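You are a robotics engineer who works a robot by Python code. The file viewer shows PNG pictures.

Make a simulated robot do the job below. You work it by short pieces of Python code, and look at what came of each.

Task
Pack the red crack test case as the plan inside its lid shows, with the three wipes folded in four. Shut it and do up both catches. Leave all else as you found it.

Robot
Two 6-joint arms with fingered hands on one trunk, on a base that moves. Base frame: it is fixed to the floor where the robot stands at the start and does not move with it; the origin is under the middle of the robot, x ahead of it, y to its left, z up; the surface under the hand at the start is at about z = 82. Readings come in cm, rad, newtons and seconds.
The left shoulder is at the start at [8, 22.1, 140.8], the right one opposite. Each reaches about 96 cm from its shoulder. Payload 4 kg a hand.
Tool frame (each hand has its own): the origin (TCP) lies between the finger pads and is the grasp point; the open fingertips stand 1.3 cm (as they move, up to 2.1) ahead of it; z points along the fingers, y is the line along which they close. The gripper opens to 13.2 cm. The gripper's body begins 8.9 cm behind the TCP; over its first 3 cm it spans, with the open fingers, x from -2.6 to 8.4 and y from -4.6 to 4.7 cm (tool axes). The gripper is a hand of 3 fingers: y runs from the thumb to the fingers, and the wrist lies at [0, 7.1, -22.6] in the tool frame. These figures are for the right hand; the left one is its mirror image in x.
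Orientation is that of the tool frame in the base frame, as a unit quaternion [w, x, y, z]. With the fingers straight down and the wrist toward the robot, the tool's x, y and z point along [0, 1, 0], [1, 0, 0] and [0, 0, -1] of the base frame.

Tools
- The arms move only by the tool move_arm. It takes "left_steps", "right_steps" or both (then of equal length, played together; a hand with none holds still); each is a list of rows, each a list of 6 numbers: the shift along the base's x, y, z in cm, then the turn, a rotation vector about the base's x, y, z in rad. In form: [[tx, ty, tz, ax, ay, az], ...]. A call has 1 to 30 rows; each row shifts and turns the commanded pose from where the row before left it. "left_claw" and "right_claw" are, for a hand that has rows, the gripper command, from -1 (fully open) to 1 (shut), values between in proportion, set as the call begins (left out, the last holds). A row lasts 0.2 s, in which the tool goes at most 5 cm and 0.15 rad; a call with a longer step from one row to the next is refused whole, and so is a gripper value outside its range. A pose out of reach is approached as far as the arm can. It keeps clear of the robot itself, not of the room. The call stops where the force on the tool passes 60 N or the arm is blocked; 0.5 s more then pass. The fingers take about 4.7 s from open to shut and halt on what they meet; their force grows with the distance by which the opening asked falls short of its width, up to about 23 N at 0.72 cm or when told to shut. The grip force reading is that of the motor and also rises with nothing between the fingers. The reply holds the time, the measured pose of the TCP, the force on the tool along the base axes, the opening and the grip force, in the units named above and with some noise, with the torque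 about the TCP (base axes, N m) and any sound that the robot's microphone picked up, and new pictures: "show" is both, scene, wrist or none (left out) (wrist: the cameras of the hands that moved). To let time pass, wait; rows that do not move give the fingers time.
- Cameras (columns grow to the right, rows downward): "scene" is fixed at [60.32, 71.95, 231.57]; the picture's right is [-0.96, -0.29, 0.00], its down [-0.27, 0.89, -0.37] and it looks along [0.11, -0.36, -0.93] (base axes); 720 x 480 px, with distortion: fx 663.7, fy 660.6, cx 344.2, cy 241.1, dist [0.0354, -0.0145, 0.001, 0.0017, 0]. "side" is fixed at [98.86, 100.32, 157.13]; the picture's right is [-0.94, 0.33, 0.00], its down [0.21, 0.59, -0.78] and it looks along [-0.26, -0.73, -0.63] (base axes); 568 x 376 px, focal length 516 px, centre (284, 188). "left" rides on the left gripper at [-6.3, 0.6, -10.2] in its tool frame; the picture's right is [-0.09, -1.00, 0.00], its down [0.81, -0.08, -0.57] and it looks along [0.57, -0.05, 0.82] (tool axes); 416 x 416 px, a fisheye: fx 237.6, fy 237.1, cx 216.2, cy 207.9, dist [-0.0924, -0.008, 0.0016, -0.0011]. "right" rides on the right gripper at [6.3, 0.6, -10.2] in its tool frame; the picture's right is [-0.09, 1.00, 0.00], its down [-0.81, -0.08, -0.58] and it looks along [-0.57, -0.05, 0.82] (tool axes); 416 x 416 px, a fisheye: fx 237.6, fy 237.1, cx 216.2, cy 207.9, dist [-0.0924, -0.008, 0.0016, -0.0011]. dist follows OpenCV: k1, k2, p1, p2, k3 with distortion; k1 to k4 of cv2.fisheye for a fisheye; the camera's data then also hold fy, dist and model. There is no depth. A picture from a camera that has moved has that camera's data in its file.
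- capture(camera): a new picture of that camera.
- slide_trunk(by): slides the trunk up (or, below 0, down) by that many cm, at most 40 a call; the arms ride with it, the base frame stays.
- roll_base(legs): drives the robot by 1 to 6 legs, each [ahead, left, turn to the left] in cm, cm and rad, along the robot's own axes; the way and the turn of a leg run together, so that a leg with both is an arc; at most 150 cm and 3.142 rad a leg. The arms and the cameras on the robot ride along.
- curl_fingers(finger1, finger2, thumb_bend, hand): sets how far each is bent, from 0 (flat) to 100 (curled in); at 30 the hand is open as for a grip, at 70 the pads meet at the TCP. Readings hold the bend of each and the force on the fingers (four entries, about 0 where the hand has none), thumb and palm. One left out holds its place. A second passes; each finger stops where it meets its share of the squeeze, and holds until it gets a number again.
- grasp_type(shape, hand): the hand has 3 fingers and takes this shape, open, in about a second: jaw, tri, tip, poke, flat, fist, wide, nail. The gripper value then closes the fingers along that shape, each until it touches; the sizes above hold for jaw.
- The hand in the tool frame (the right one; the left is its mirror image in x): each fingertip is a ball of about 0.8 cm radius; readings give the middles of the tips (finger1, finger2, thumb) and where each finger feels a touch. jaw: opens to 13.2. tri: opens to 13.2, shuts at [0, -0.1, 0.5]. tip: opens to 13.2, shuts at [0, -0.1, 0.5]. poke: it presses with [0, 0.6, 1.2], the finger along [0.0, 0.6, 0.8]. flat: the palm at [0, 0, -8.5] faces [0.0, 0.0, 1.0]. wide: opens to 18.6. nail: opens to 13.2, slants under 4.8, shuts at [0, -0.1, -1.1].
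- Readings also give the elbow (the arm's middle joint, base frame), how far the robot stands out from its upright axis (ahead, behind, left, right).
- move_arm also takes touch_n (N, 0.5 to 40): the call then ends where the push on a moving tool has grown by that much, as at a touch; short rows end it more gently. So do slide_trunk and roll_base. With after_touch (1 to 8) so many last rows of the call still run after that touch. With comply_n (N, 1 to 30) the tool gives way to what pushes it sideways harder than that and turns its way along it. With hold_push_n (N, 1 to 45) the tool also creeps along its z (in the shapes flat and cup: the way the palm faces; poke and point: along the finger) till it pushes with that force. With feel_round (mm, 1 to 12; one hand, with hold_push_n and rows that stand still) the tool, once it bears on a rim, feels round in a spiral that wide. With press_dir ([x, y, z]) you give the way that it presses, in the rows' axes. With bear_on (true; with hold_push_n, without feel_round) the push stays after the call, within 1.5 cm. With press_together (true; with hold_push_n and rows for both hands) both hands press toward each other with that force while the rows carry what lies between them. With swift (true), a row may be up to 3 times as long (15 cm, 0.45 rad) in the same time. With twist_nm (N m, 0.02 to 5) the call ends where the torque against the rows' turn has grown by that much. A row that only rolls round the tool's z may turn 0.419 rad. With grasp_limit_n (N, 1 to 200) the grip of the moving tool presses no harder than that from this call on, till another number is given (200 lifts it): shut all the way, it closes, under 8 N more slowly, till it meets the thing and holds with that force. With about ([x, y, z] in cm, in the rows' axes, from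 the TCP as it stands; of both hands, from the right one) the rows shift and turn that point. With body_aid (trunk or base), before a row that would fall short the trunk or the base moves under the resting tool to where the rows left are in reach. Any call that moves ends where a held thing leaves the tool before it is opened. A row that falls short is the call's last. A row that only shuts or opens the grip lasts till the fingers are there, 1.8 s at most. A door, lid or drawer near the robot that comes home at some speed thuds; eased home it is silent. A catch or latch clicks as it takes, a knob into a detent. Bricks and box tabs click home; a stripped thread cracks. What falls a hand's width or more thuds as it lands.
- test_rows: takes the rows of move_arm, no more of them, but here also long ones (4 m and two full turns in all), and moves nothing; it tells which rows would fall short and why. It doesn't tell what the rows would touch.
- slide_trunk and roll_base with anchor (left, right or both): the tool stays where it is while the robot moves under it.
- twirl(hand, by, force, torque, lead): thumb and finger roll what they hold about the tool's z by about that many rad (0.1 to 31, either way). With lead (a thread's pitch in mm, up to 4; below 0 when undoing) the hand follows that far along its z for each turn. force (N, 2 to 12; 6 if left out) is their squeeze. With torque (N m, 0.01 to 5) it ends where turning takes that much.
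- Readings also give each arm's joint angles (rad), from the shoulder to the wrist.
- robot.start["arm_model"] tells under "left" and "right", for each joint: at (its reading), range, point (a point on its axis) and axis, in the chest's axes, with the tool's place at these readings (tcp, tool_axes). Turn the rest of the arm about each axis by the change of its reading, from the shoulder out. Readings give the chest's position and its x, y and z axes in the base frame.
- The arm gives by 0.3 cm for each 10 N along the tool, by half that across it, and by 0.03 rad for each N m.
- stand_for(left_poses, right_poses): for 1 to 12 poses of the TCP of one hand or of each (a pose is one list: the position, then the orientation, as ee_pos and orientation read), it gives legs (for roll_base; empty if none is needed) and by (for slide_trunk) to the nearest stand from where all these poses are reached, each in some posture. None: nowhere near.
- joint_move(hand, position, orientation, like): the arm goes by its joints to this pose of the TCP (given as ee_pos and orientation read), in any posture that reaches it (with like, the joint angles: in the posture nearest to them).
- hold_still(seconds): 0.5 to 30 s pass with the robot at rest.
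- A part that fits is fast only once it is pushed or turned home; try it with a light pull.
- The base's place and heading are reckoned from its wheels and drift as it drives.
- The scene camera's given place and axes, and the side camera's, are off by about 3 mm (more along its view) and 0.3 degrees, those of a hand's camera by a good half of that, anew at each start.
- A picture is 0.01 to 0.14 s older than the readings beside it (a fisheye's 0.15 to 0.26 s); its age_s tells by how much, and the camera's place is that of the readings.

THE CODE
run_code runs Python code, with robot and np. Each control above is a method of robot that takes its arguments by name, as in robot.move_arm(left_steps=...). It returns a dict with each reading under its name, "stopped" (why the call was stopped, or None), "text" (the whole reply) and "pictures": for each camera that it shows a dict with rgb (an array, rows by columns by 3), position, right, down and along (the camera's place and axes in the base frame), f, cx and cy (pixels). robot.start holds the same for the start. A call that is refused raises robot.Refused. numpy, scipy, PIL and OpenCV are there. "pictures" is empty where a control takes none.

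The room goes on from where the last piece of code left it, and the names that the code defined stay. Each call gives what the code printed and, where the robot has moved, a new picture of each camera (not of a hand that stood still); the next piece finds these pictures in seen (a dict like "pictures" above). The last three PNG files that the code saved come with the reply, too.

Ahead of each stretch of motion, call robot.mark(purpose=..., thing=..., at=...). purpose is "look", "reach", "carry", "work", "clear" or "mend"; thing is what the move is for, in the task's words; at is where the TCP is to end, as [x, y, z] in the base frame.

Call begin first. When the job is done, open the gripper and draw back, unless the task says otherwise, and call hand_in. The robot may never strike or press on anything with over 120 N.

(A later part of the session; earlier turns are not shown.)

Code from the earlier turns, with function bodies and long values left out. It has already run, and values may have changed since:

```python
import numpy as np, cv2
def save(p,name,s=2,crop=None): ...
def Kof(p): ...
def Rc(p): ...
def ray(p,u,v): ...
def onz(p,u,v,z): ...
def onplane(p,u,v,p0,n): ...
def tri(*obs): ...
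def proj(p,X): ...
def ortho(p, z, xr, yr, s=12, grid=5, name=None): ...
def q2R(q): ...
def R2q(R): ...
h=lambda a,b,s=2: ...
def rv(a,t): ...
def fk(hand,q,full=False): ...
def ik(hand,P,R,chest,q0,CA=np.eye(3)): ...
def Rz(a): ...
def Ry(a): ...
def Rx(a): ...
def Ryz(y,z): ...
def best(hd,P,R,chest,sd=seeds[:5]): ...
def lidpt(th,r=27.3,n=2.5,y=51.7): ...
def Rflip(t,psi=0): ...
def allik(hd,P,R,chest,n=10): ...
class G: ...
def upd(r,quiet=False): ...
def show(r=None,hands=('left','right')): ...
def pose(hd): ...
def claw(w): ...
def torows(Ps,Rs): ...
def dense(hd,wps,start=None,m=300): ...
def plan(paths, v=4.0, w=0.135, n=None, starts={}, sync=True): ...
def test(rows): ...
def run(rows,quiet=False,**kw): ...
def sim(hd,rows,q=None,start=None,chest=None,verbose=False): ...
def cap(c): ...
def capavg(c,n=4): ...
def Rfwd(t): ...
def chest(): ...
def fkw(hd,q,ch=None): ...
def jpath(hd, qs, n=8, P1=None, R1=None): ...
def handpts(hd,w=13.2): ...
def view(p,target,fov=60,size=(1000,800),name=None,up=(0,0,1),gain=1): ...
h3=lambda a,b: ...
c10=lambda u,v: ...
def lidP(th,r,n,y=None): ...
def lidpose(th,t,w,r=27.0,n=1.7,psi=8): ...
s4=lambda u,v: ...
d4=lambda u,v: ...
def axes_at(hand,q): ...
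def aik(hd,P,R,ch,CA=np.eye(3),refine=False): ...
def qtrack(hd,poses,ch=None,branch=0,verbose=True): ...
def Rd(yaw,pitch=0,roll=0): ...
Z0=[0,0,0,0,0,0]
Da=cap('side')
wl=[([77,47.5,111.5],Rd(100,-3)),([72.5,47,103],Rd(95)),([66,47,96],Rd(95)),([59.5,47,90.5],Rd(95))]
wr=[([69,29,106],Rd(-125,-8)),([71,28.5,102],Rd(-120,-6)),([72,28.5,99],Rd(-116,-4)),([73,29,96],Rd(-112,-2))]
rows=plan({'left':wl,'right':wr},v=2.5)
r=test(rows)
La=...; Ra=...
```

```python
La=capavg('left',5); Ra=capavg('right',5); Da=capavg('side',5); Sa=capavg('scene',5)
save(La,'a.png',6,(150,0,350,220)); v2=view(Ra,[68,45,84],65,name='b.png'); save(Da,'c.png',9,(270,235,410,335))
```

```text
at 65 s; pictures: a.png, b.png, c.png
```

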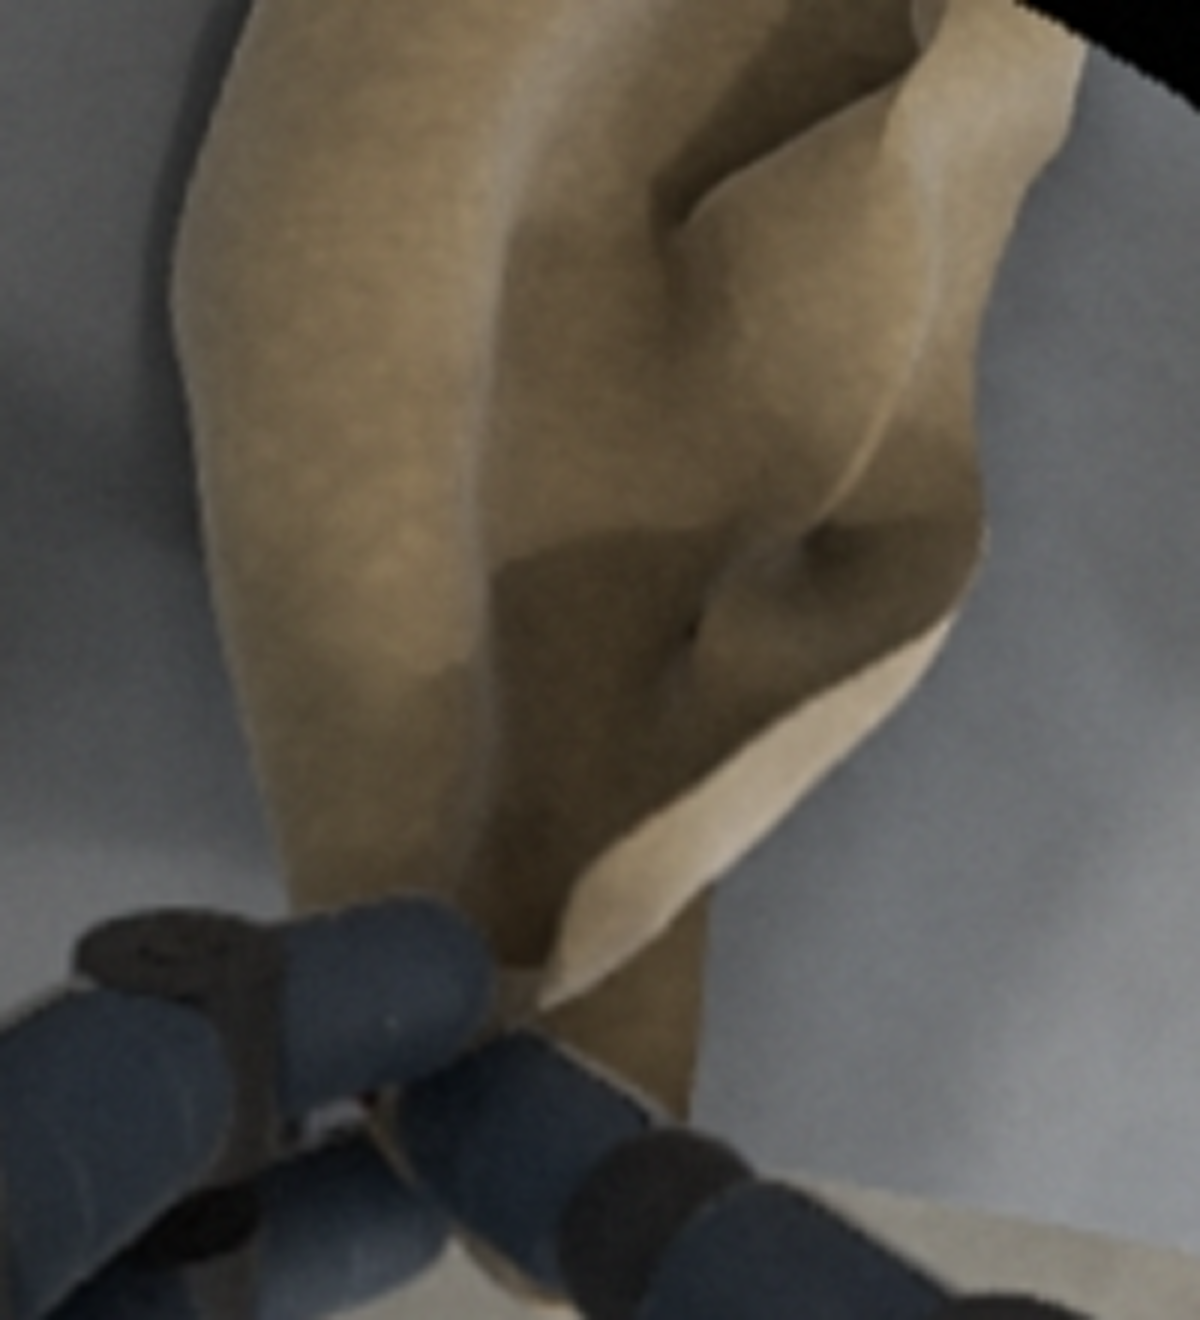

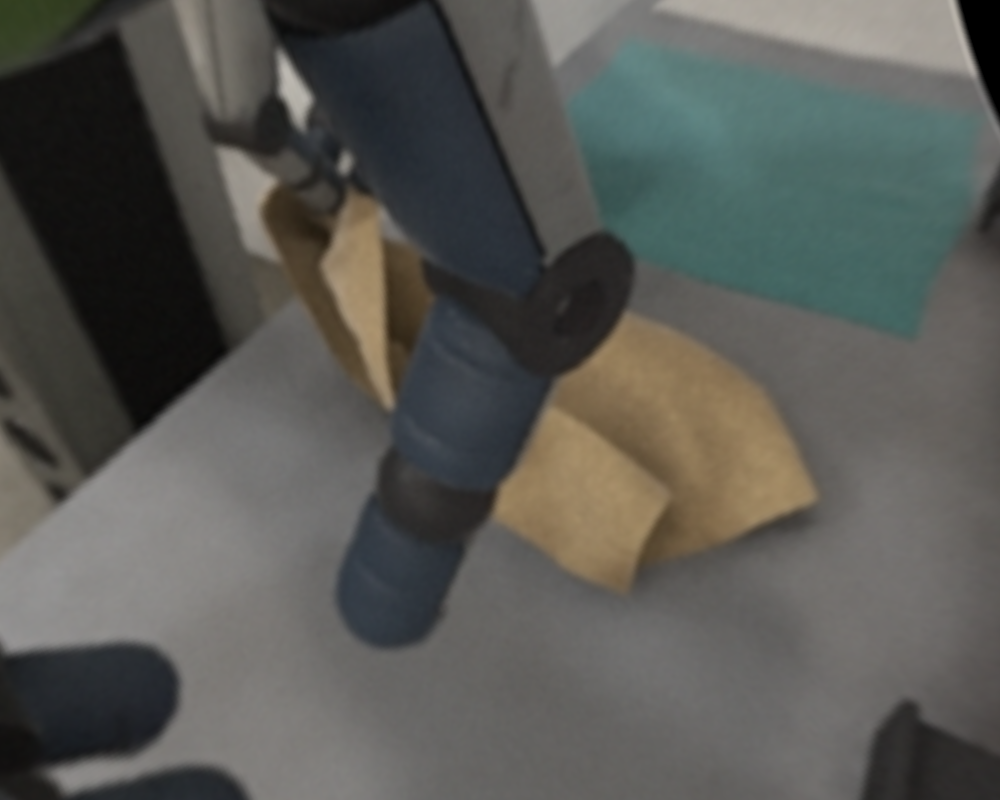

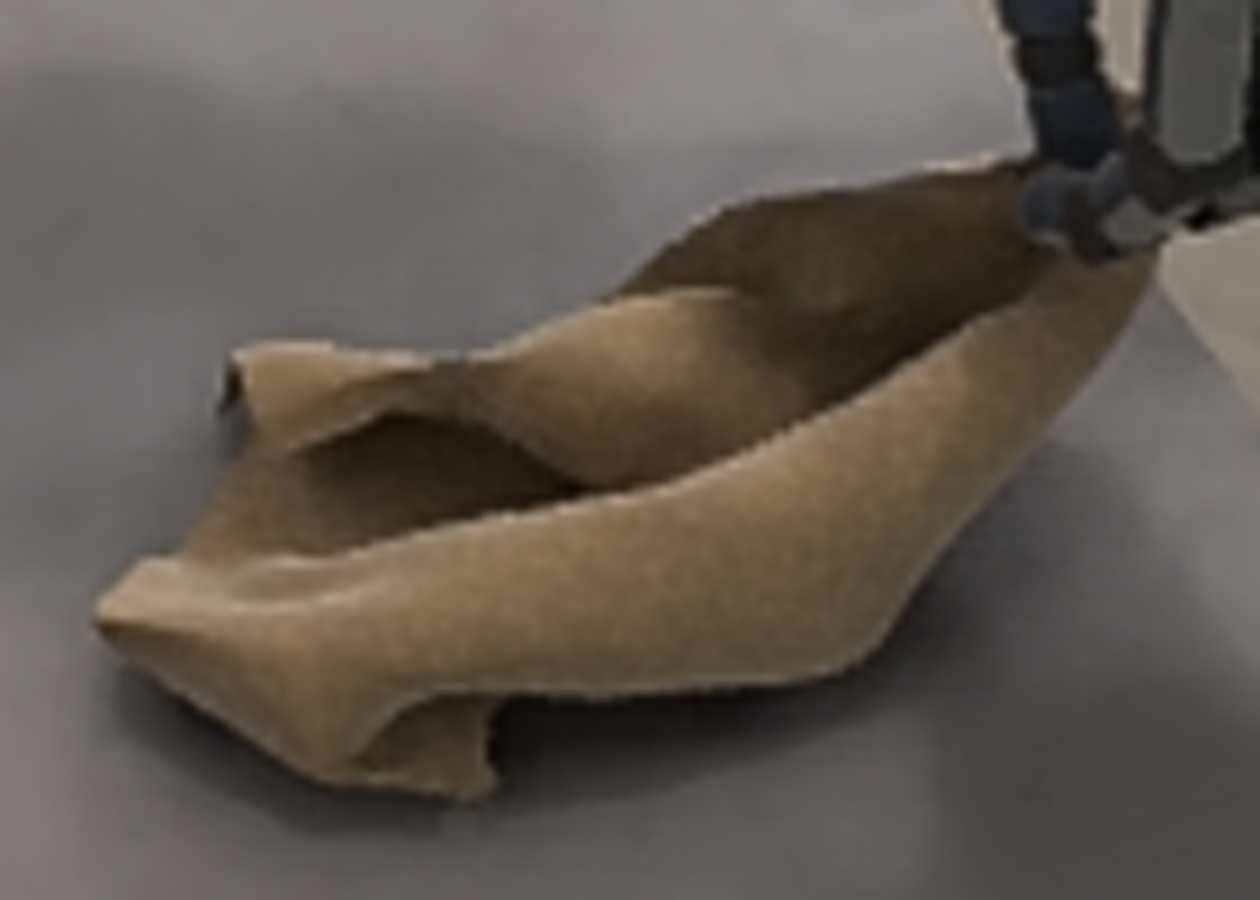

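```python
OFF=np.array([0.4,1.45,0])
def shifted(p,off=None):
    q=dict(p); q['position']=np.array(p['position'])+(OFF if off is None else off); return q
d9=lambda u,v:(270+(u+.5)/9-.5,235+(v+.5)/9-.5)
print('B',onz(v2,630,593,82.3),tri((v2,630,593),(shifted(Da),*d9(216,407))))
print('ridge end',tri((v2,668,495),(shifted(Da),*d9(400,413))),tri((v2,668,495),(shifted(Da),*d9(240,348))))
print('far tip',tri((v2,818,497),(shifted(Da),*d9(96,615))))
B=onz(v2,630,593,82.3)
T=np.array([B[0]-1.65,B[1]+2.0,83.65])
wr=[(T+[.5,-3.5,6],Rd(-70)),(T+[0,-.3,2.5],Rd(-58)),(T,Rd(-58))]
qtrack('right',wr,branch=1); rows=plan({'right':wr},v=2.8); r=test(rows)
```

```text
B [75.55 40.53 82.3 ] (array([75.57, 40.65, 82.07]), [0.04, 0.04])
ridge end (array([74.2 , 43.96, 84.33]), [1.3, 1.3]) (array([75.73, 42.38, 85.79]), [0.06, 0.06])
far tip (array([80.21, 46.35, 83.86]), [0.07, 0.07])
    [74.4 39.  89.6] [ 0.09 -0.02  0.    1.73 -2.47  1.96 -1.83] marg 0.05 (j5)
    [73.9 42.2 86.2] [-0.01 -0.    0.    1.6  -2.51  1.94 -1.99] marg 0.06 (j5)
    [73.9 42.5 83.6] [-0.02  0.01  0.    1.52 -2.53  1.88 -2.03] marg 0.13 (j5)
TEST 10 rows: every row is in reach
right fingertips at the last pose, as now bent (base frame): [[75.9, 41.5, 83.2], [73.9, 40.2, 83.2], [72.9, 44.2, 83.3]]
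at 65 s; pictures: scene, side
```

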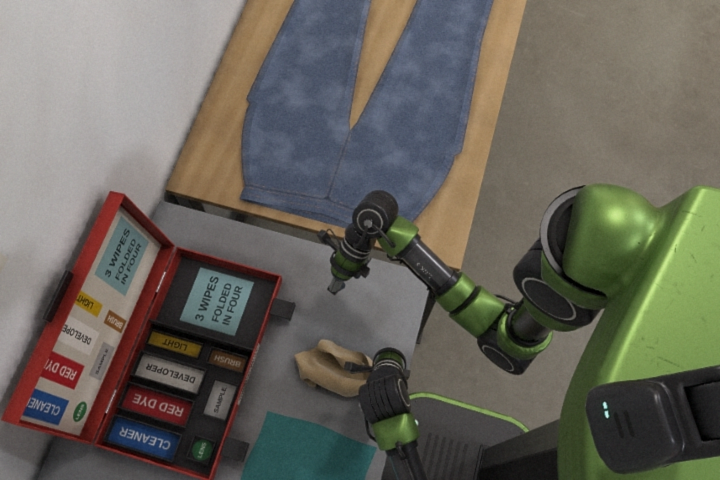

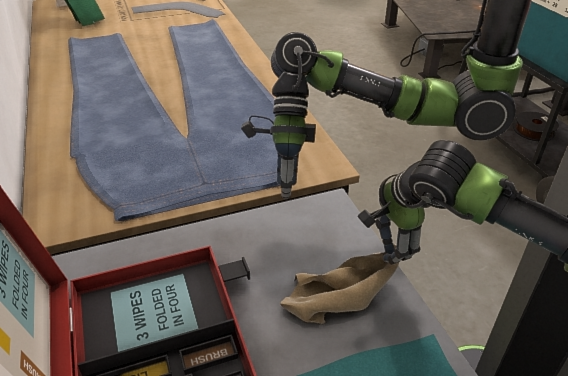

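```python
T=np.array([73.8,42.1,83.65])
wr=[(T+[0,-7,6.5],Rd(-85)),(T+[0,-3.2,2.9],Rd(-72)),(T+[0,-1.0,.9],Rd(-70)),(T,Rd(-70))]
qtrack('right',wr,branch=1); rows=plan({'right':wr},v=2.2); r=test(rows)
if 'every row is in reach' in r['text']:
    robot.mark(purpose='mend',thing='tan wipe',at=list(T))
    run(rows,right_claw=claw(1.4))
    Ra=capavg('right',3); save(Ra,'a.png',3); save(capavg('side',2),'b.png',8,(260,215,410,335))
```

```text
[73.8 35.1 90.2] [ 0.22 -0.06  0.    1.79 -2.44  1.89 -1.71] marg 0.12 (j5)
    [73.8 38.9 86.6] [ 0.1  -0.04  0.    1.66 -2.48  1.88 -1.87] marg 0.13 (j5)
    [73.8 41.1 84.6] [ 0.04 -0.03  0.    1.59 -2.48  1.81 -1.88] marg 0.19 (j5)
    [73.8 42.1 83.6] [ 0.01 -0.03  0.    1.56 -2.48  1.77 -1.88] marg 0.23 (j5)
TEST 14 rows: every row is in reach
right fingertips at the last pose, as now bent (base frame): [[75.6, 40.7, 83.2], [73.3, 39.9, 83.2], [73.1, 43.9, 83.3]]
t 68.2 stopped None base [32.41, 57.88, -0.003] chest [32.08, 58.22, 148.77]
  left [59.47, 47.13, 90.45] y [-0.09  1.   -0.  ] z [ 0. -0. -1.] F [0.8, -0.5, -3.7] w 0.0 gf 22.9 ff [0.0, 0.0, 0.1, 0.0, 0.1, 0.0] q [-0.95 -0.16  0.    1.9   0.37 -1.13  2.55]
  right [73.76, 42.06, 83.72] y [ 0.34 -0.94 -0.  ] z [-0.01 -0.   -1.  ] F [3.3, 2.8, -0.9] w 1.32 gf 0.0 ff [0.0, 0.0, 0.0, 0.0, 0.1, 0.1] q [ 0.02 -0.04  0.    1.58 -2.48  1.78 -1.88]
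at 69 s; pictures: scene, right, side, a.png, b.png
```

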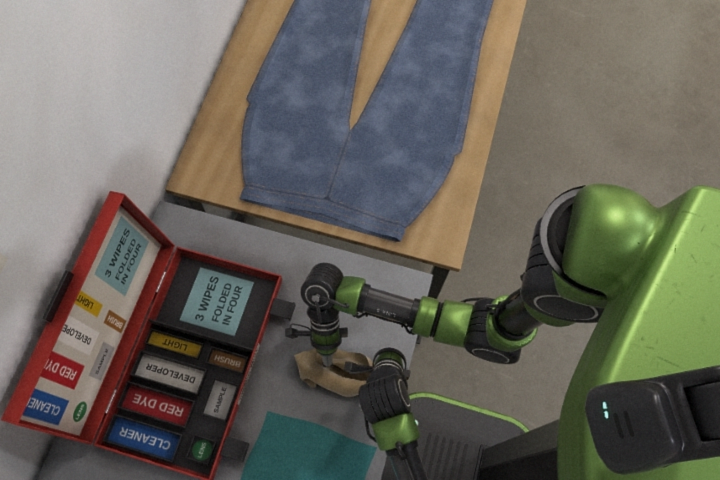

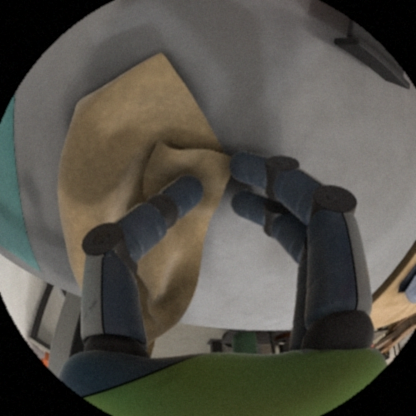

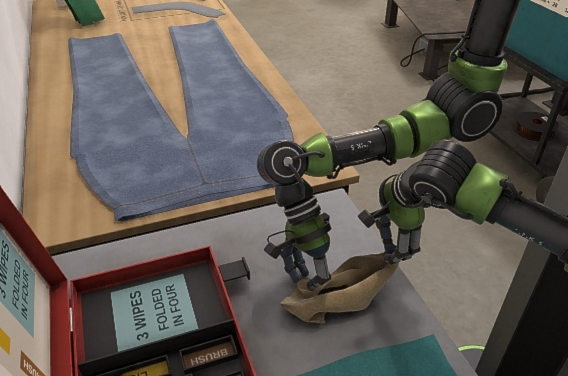

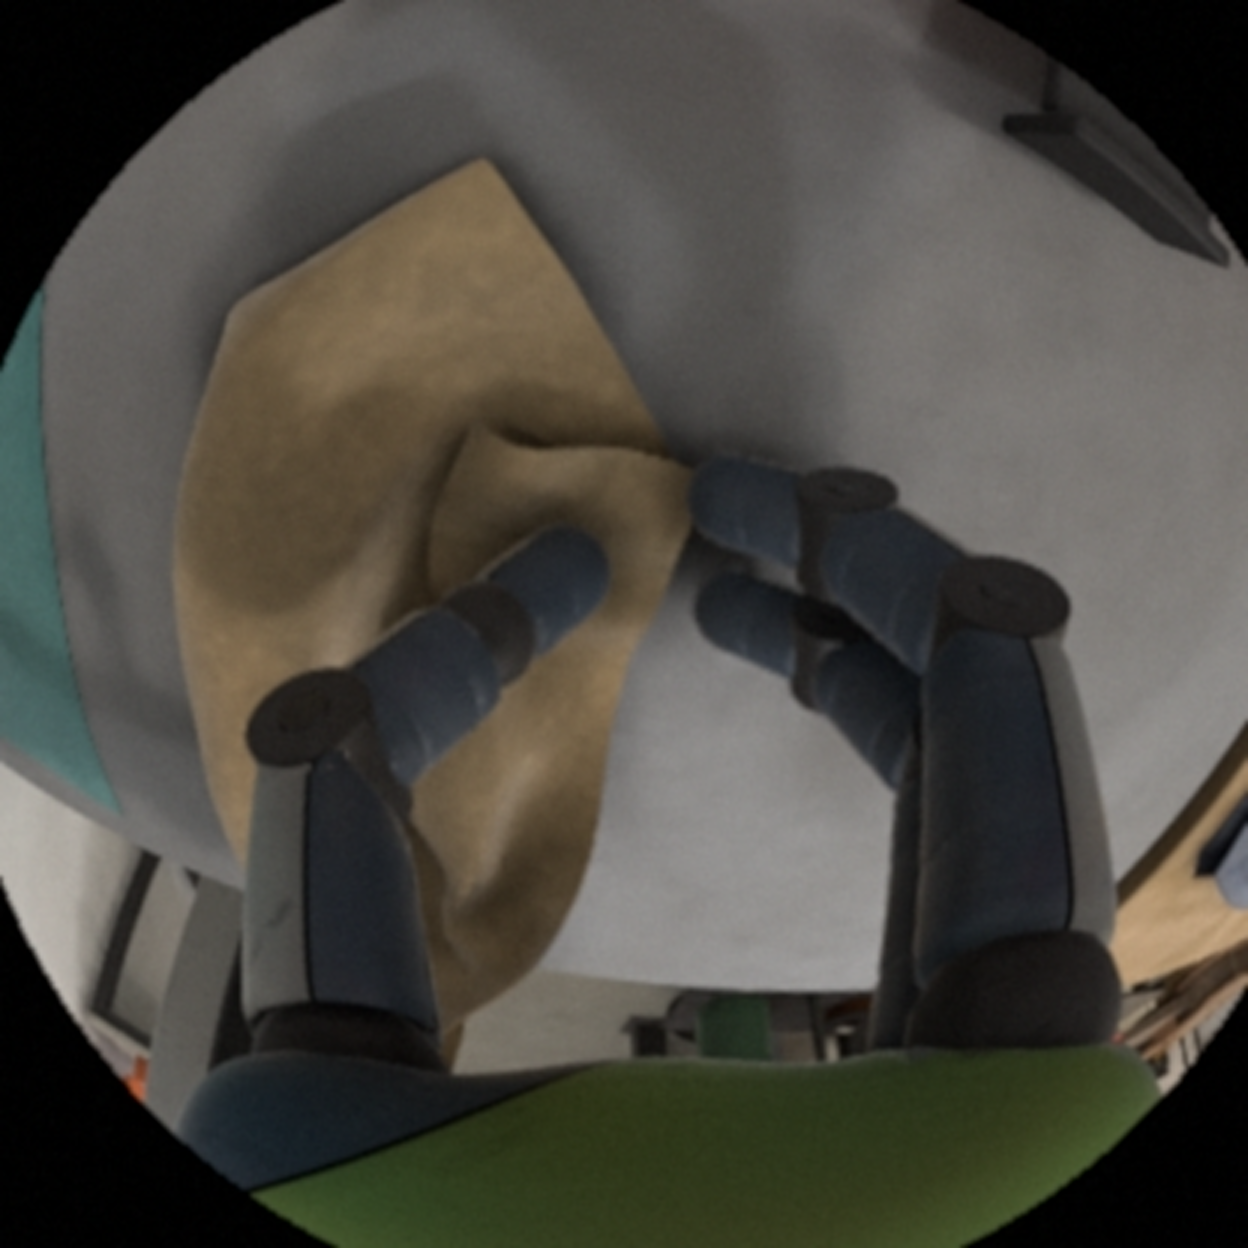

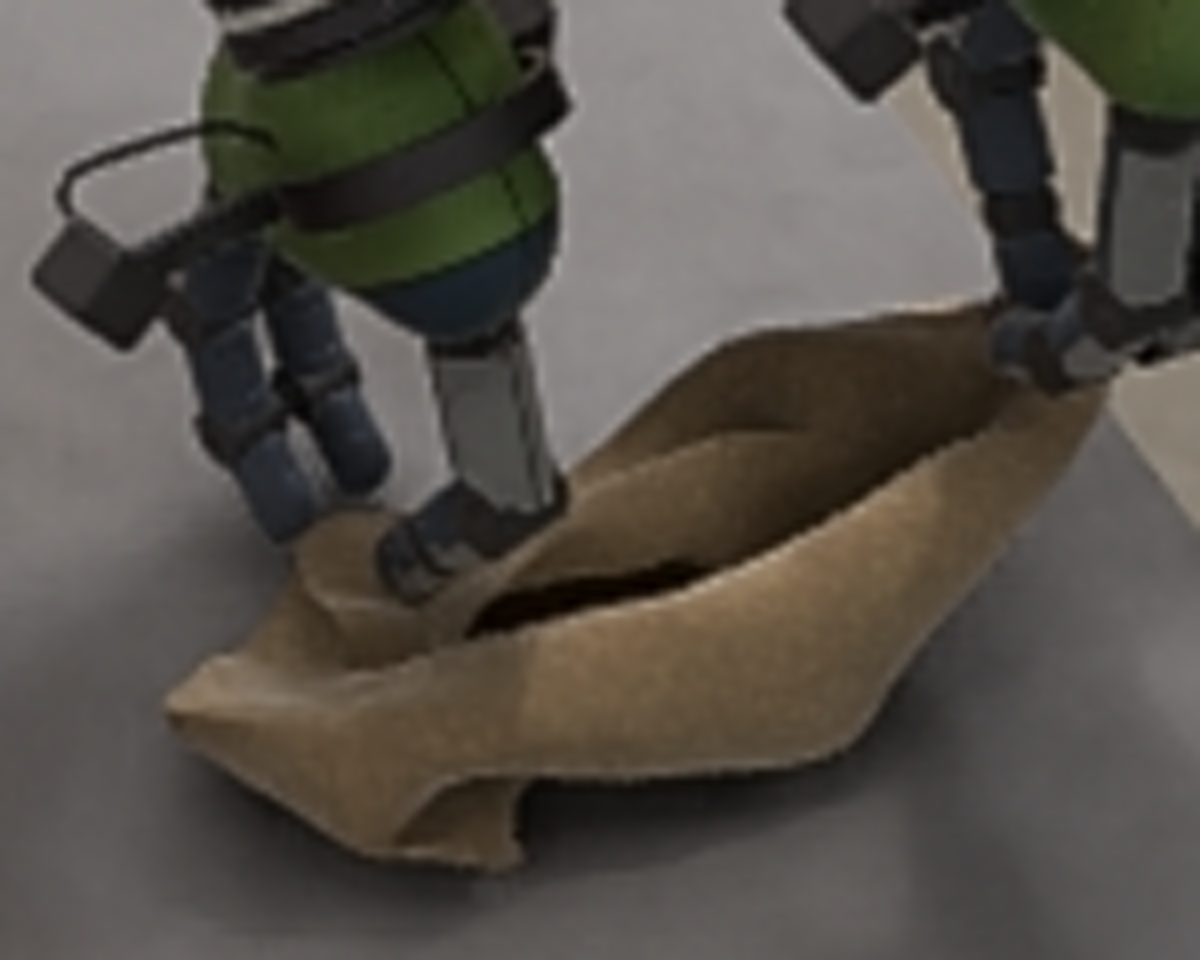

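```python
robot.mark(purpose='mend',thing='tan wipe',at=[73.9,42.1,84.0])
upd(robot.move_arm(right_steps=[[0.1,0.1,.3,0,0,0]]),True)
r=upd(robot.move_arm(right_steps=[Z0]*2,right_claw=1)); print(r['right_fingertips'])
Ra=capavg('right',3); save(Ra,'a.png',3)
```

```text
t 71.4 stopped None base [32.41, 57.88, -0.003] chest [32.09, 58.21, 148.76]
  left [59.47, 47.13, 90.45] y [-0.09  1.   -0.  ] z [ 0. -0. -1.] F [0.5, -0.8, -3.8] w 0.0 gf 22.9 ff [0.1, 0.0, 0.0, 0.1, 0.0, 0.0] q [-0.95 -0.16  0.    1.9   0.37 -1.13  2.55]
  right [73.87, 42.17, 84.01] y [ 0.34 -0.94 -0.  ] z [-0.  0. -1.] F [3.1, 3.3, -1.4] w 0.0 gf 23.4 ff [0.0, 0.0, 0.0, 0.1, 0.0, 0.1] q [ 0.01 -0.04  0.    1.59 -2.48  1.79 -1.87]
[[1.15, 0.29, 0.45], [-1.2, 0.15, 0.52], [-0.09, 0.01, 0.31]]
at 72 s; pictures: scene, right, side, a.png
```

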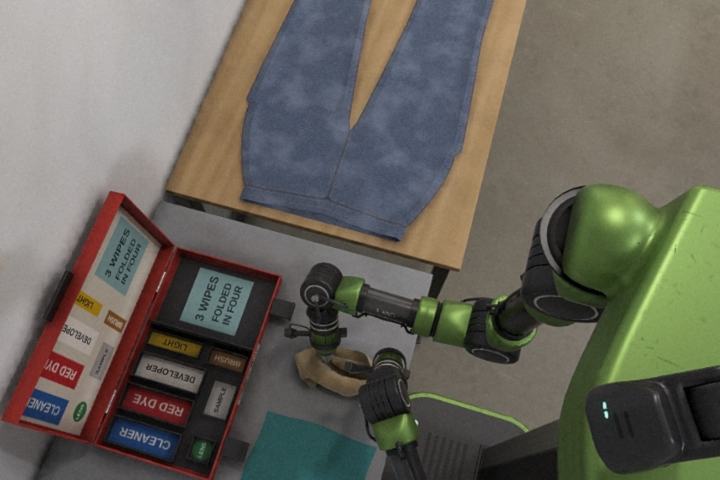

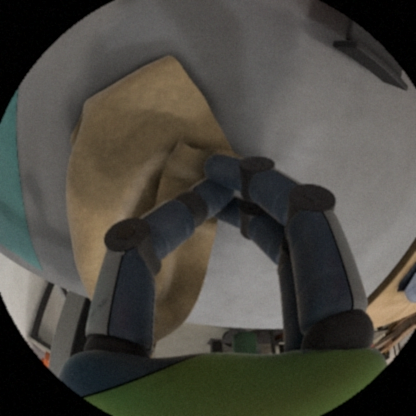

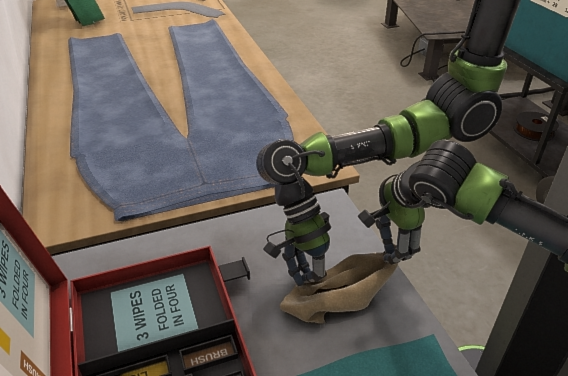

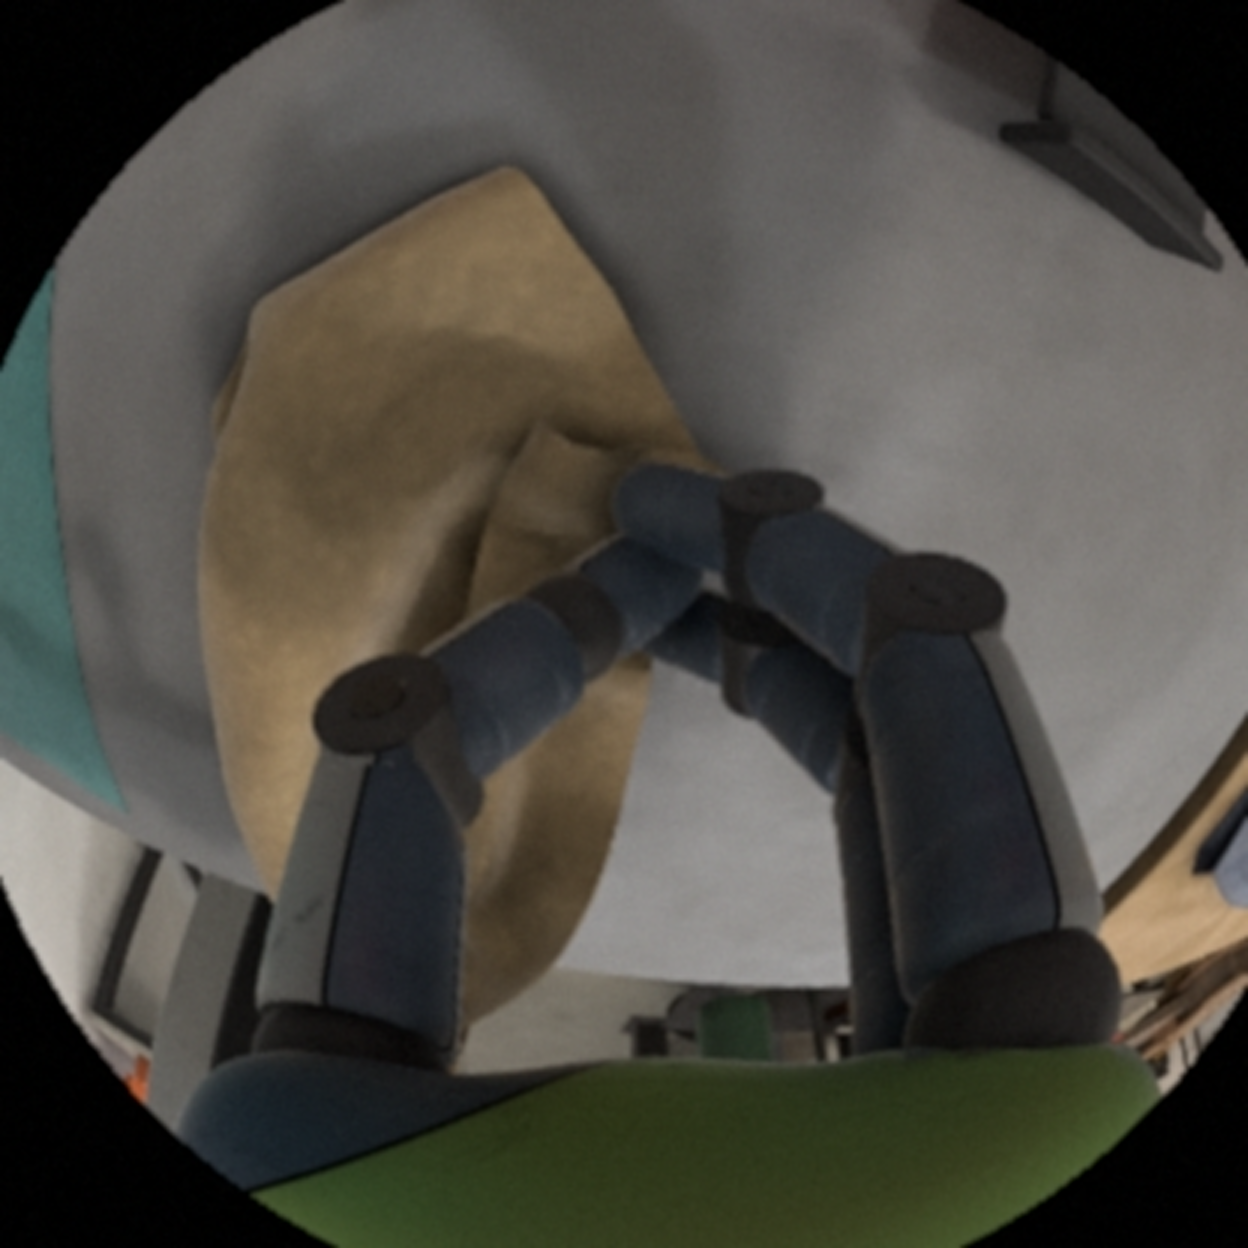

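```python
Pl,_=pose('left'); Pr,_=pose('right')
wl=[([61,47.5,92],Rd(98)),([68,49.5,98],Rd(108)),([75,49.5,110],Rd(118,-5))]
wr=[([74,39,88],Rd(-85)),([73.5,35,97],Rd(-120)),([76,34,110],Rd(-145,-5))]
qtrack('left',wl); qtrack('right',wr,branch=1)
rows=plan({'left':wl,'right':wr},v=2.5); r=test(rows)
dd=np.linalg.norm((Pl+np.cumsum(np.array(rows['left'])[:,:3],0))-(Pr+np.cumsum(np.array(rows['right'])[:,:3],0)),axis=1); print(dd)
if 'every row is in reach' in r['text'] and dd.max()<16.7:
    robot.mark(purpose='mend',thing='tan wipe',at=[76,34,110])
    run(rows)
    save(cap('side'),'a.png',5,(170,100,400,350)); save(cap('left'),'b.png',2); save(cap('right'),'c.png',2)
```

```text
[61.  47.5 92. ] [-0.9  -0.14  0.    1.92  0.36 -1.18  2.57] marg 0.43 (j6)
    [68.  49.5 98. ] [-0.74 -0.04  0.    1.99  0.33 -1.34  2.65] marg 0.35 (j6)
    [ 75.   49.5 110. ] [-0.68  0.18  0.    2.1   0.21 -1.57  2.79] marg 0.21 (j6)
    [74 39 88] [ 0.11 -0.08  0.    1.74 -2.44  1.77 -1.67] marg 0.23 (j5)
    [73.5 35.  97. ] [ 0.23 -0.16  0.    2.08 -2.48  1.67 -1.12] marg 0.34 (j5)
    [ 76  34 110] [ 0.21 -0.05  0.    2.38 -2.63  1.7  -0.6 ] marg 0.19 (j3)
TEST 21 rows: every row is in reach
left fingertips at the last pose, as now bent (base frame): [[76.0, 50.3, 109.6], [73.8, 49.2, 109.4], [75.3, 48.9, 109.7]]
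right fingertips at the last pose, as now bent (base frame): [[76.5, 32.8, 109.6], [75.3, 34.9, 109.4], [76.1, 34.0, 109.7]]
[16.45 16.32 16.22 16.1  15.96 15.84 15.74 15.68 15.66 15.66 15.66 15.66 15.62 15.51 15.44 15.43 15.45 15.49 15.52 15.53 15.53]
t 77.5 stopped None base [32.41, 57.88, -0.003] chest [32.13, 58.16, 148.76]
  left [75.04, 49.46, 110.01] y [-0.47  0.88 -0.04] z [ 0.08  0.   -1.  ] F [0.8, -0.4, -4.9] w 0.0 gf 22.9 ff [0.1, 0.0, 0.0, 0.1, 0.0, 0.0] q [-0.69  0.18  0.    2.11  0.2  -1.58  2.8 ]
  right [76.03, 34.0, 110.03] y [-0.81 -0.58 -0.07] z [ 0.09 -0.   -1.  ] F [1.9, 0.7, -1.3] w 0.0 gf 3.0 ff [0.0, 0.0, 0.0, 0.0, 0.0, 0.0] q [ 0.21 -0.06  0.    2.4  -2.63  1.71 -0.61]
at 79 s; pictures: scene, right, left, side, a.png, b.png, c.png
```

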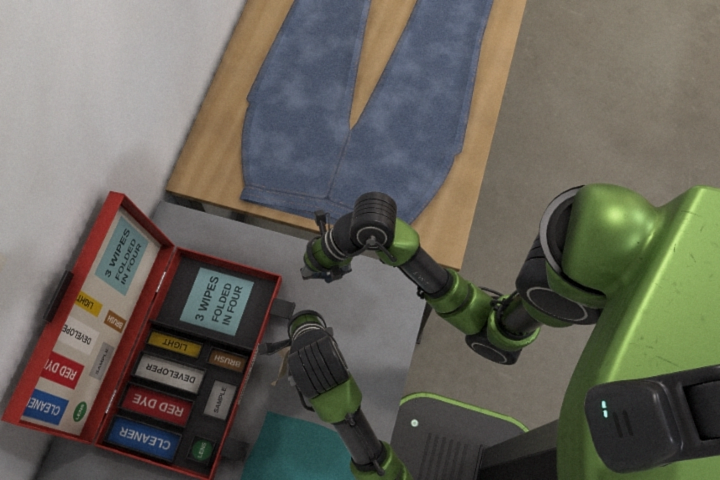

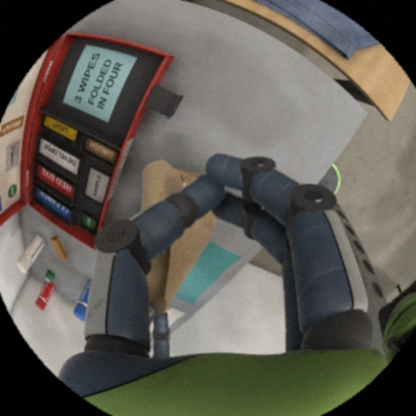

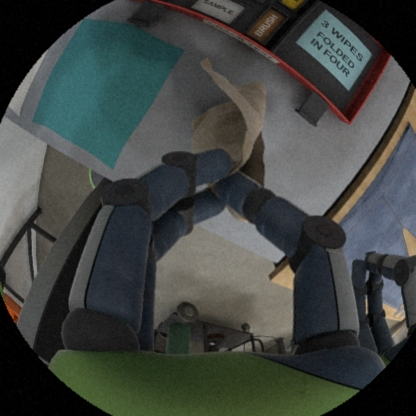

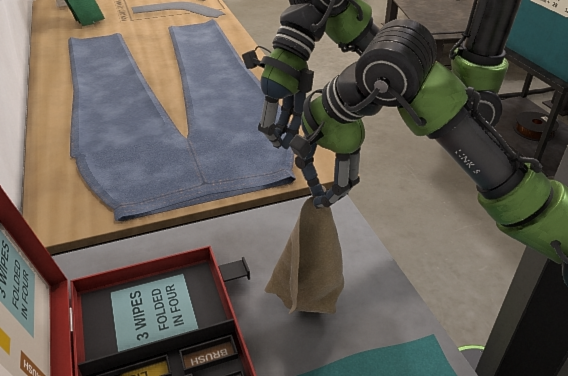

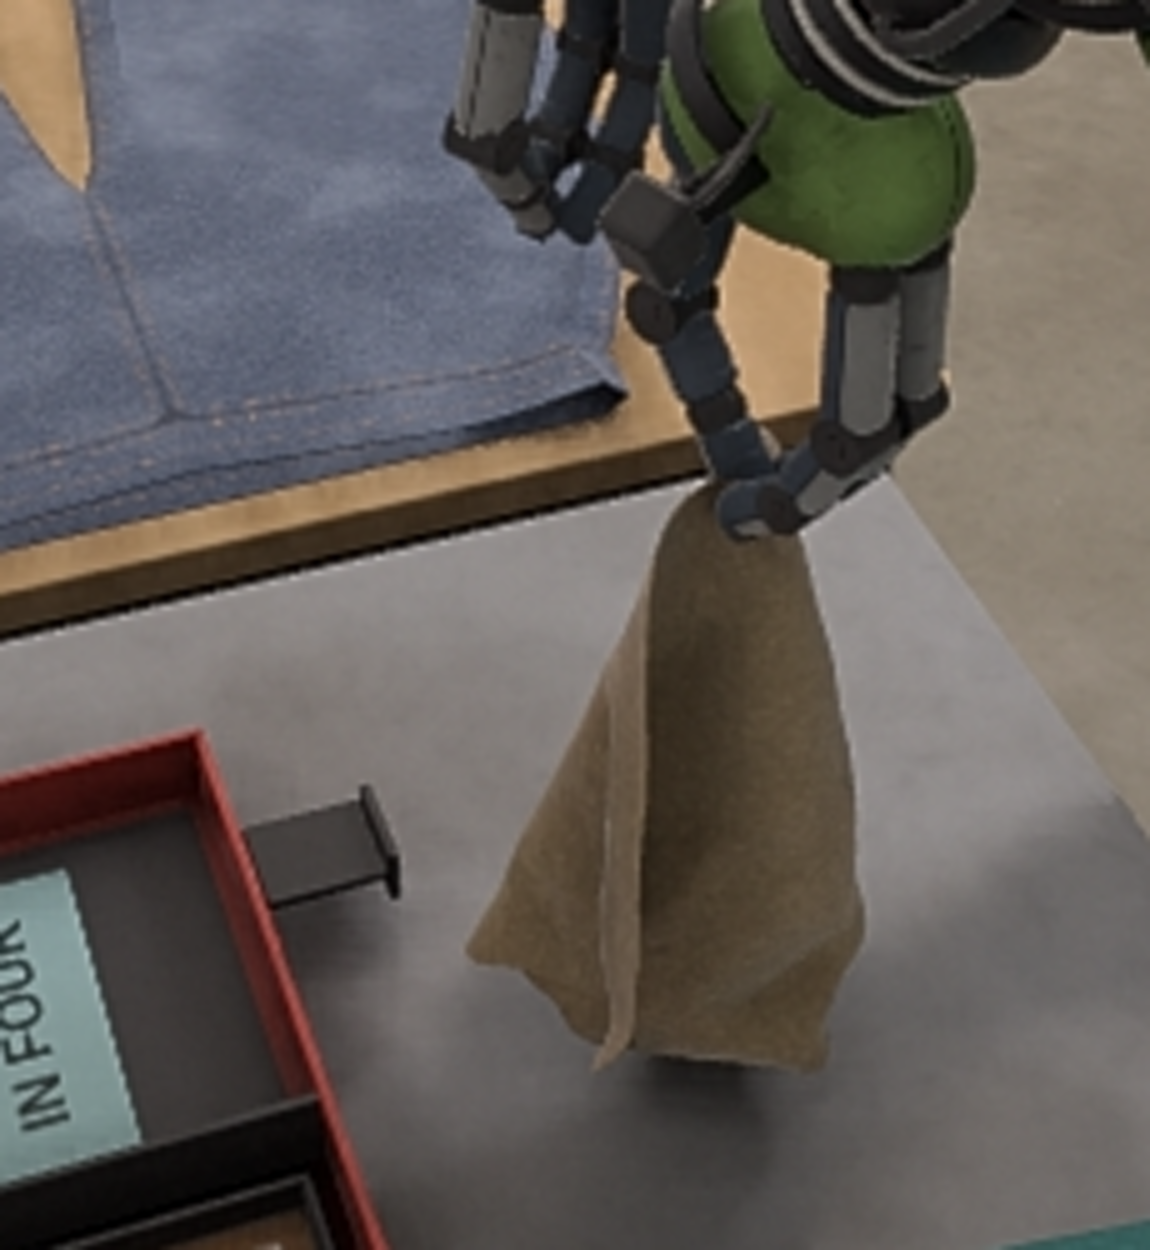

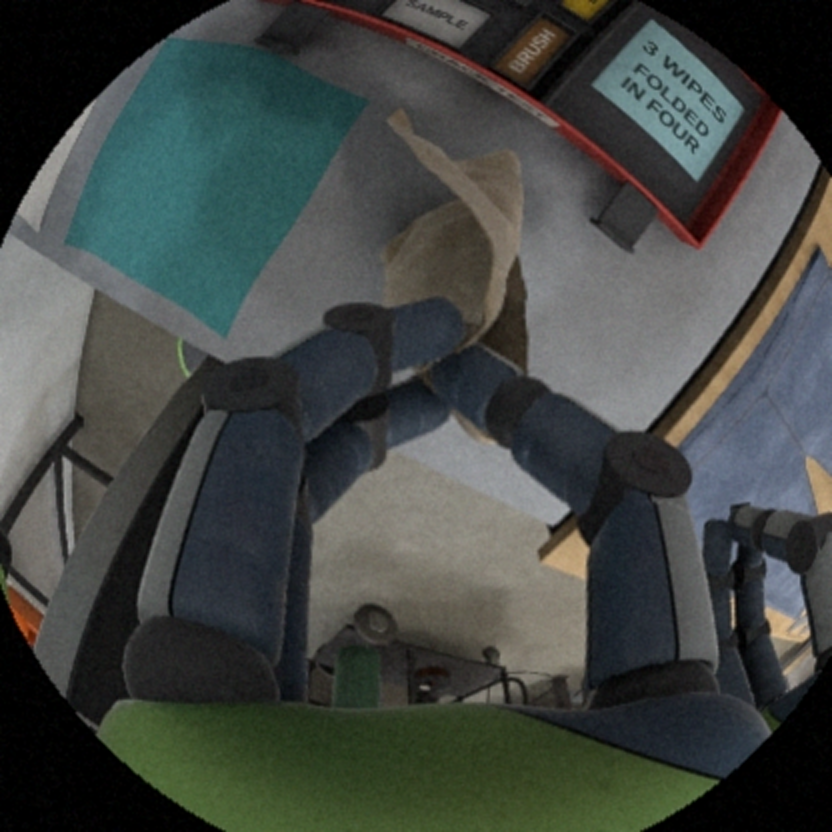

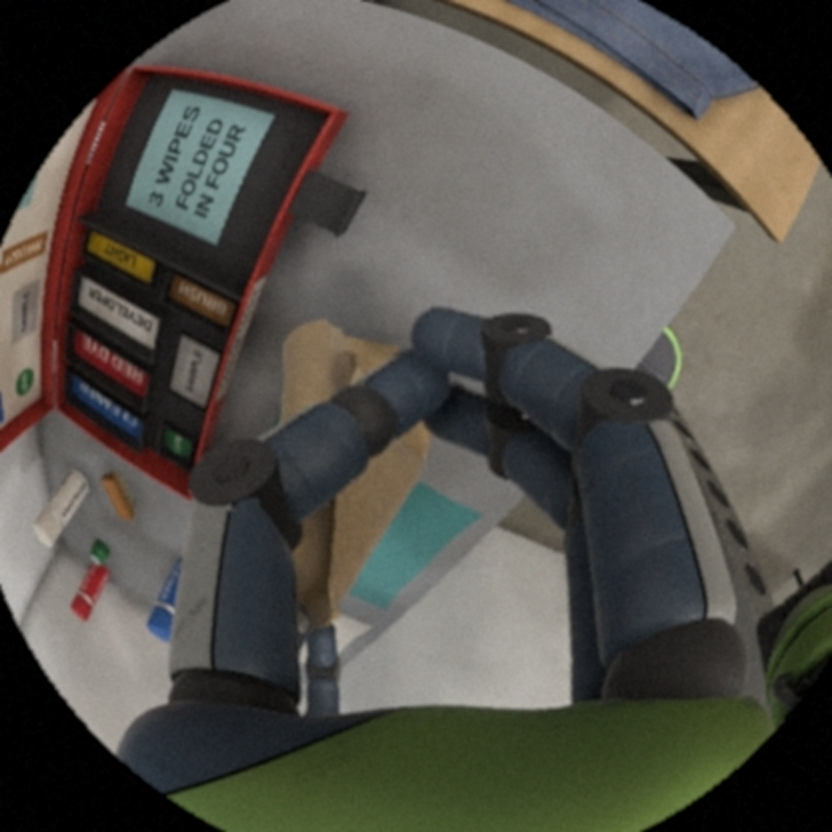

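```python
Da=capavg('side',3); La=capavg('left',3); Ra=capavg('right',3); Sa=capavg('scene',3)
save(Da,'a.png',9,(250,170,370,330)); save(La,'b.png',7,(160,40,300,240)); v2=view(Ra,[75,49,95],75,size=(1000,1100),name='c.png')
print(G.last['left_fingertips'],G.last['right_fingertips'],G.last['left_bend'],G.last['right_bend'])
```

```text
[[-1.22, 0.38, 0.44], [1.21, 0.33, 0.46], [0.01, -0.56, 0.32]] [[1.18, 0.41, 0.45], [-1.16, 0.38, 0.39], [0.02, -0.38, 0.34]] [72.0, 72.0, 70.0] [72.0, 72.0, 70.0]
at 80 s; pictures: a.png, b.png, c.png
```

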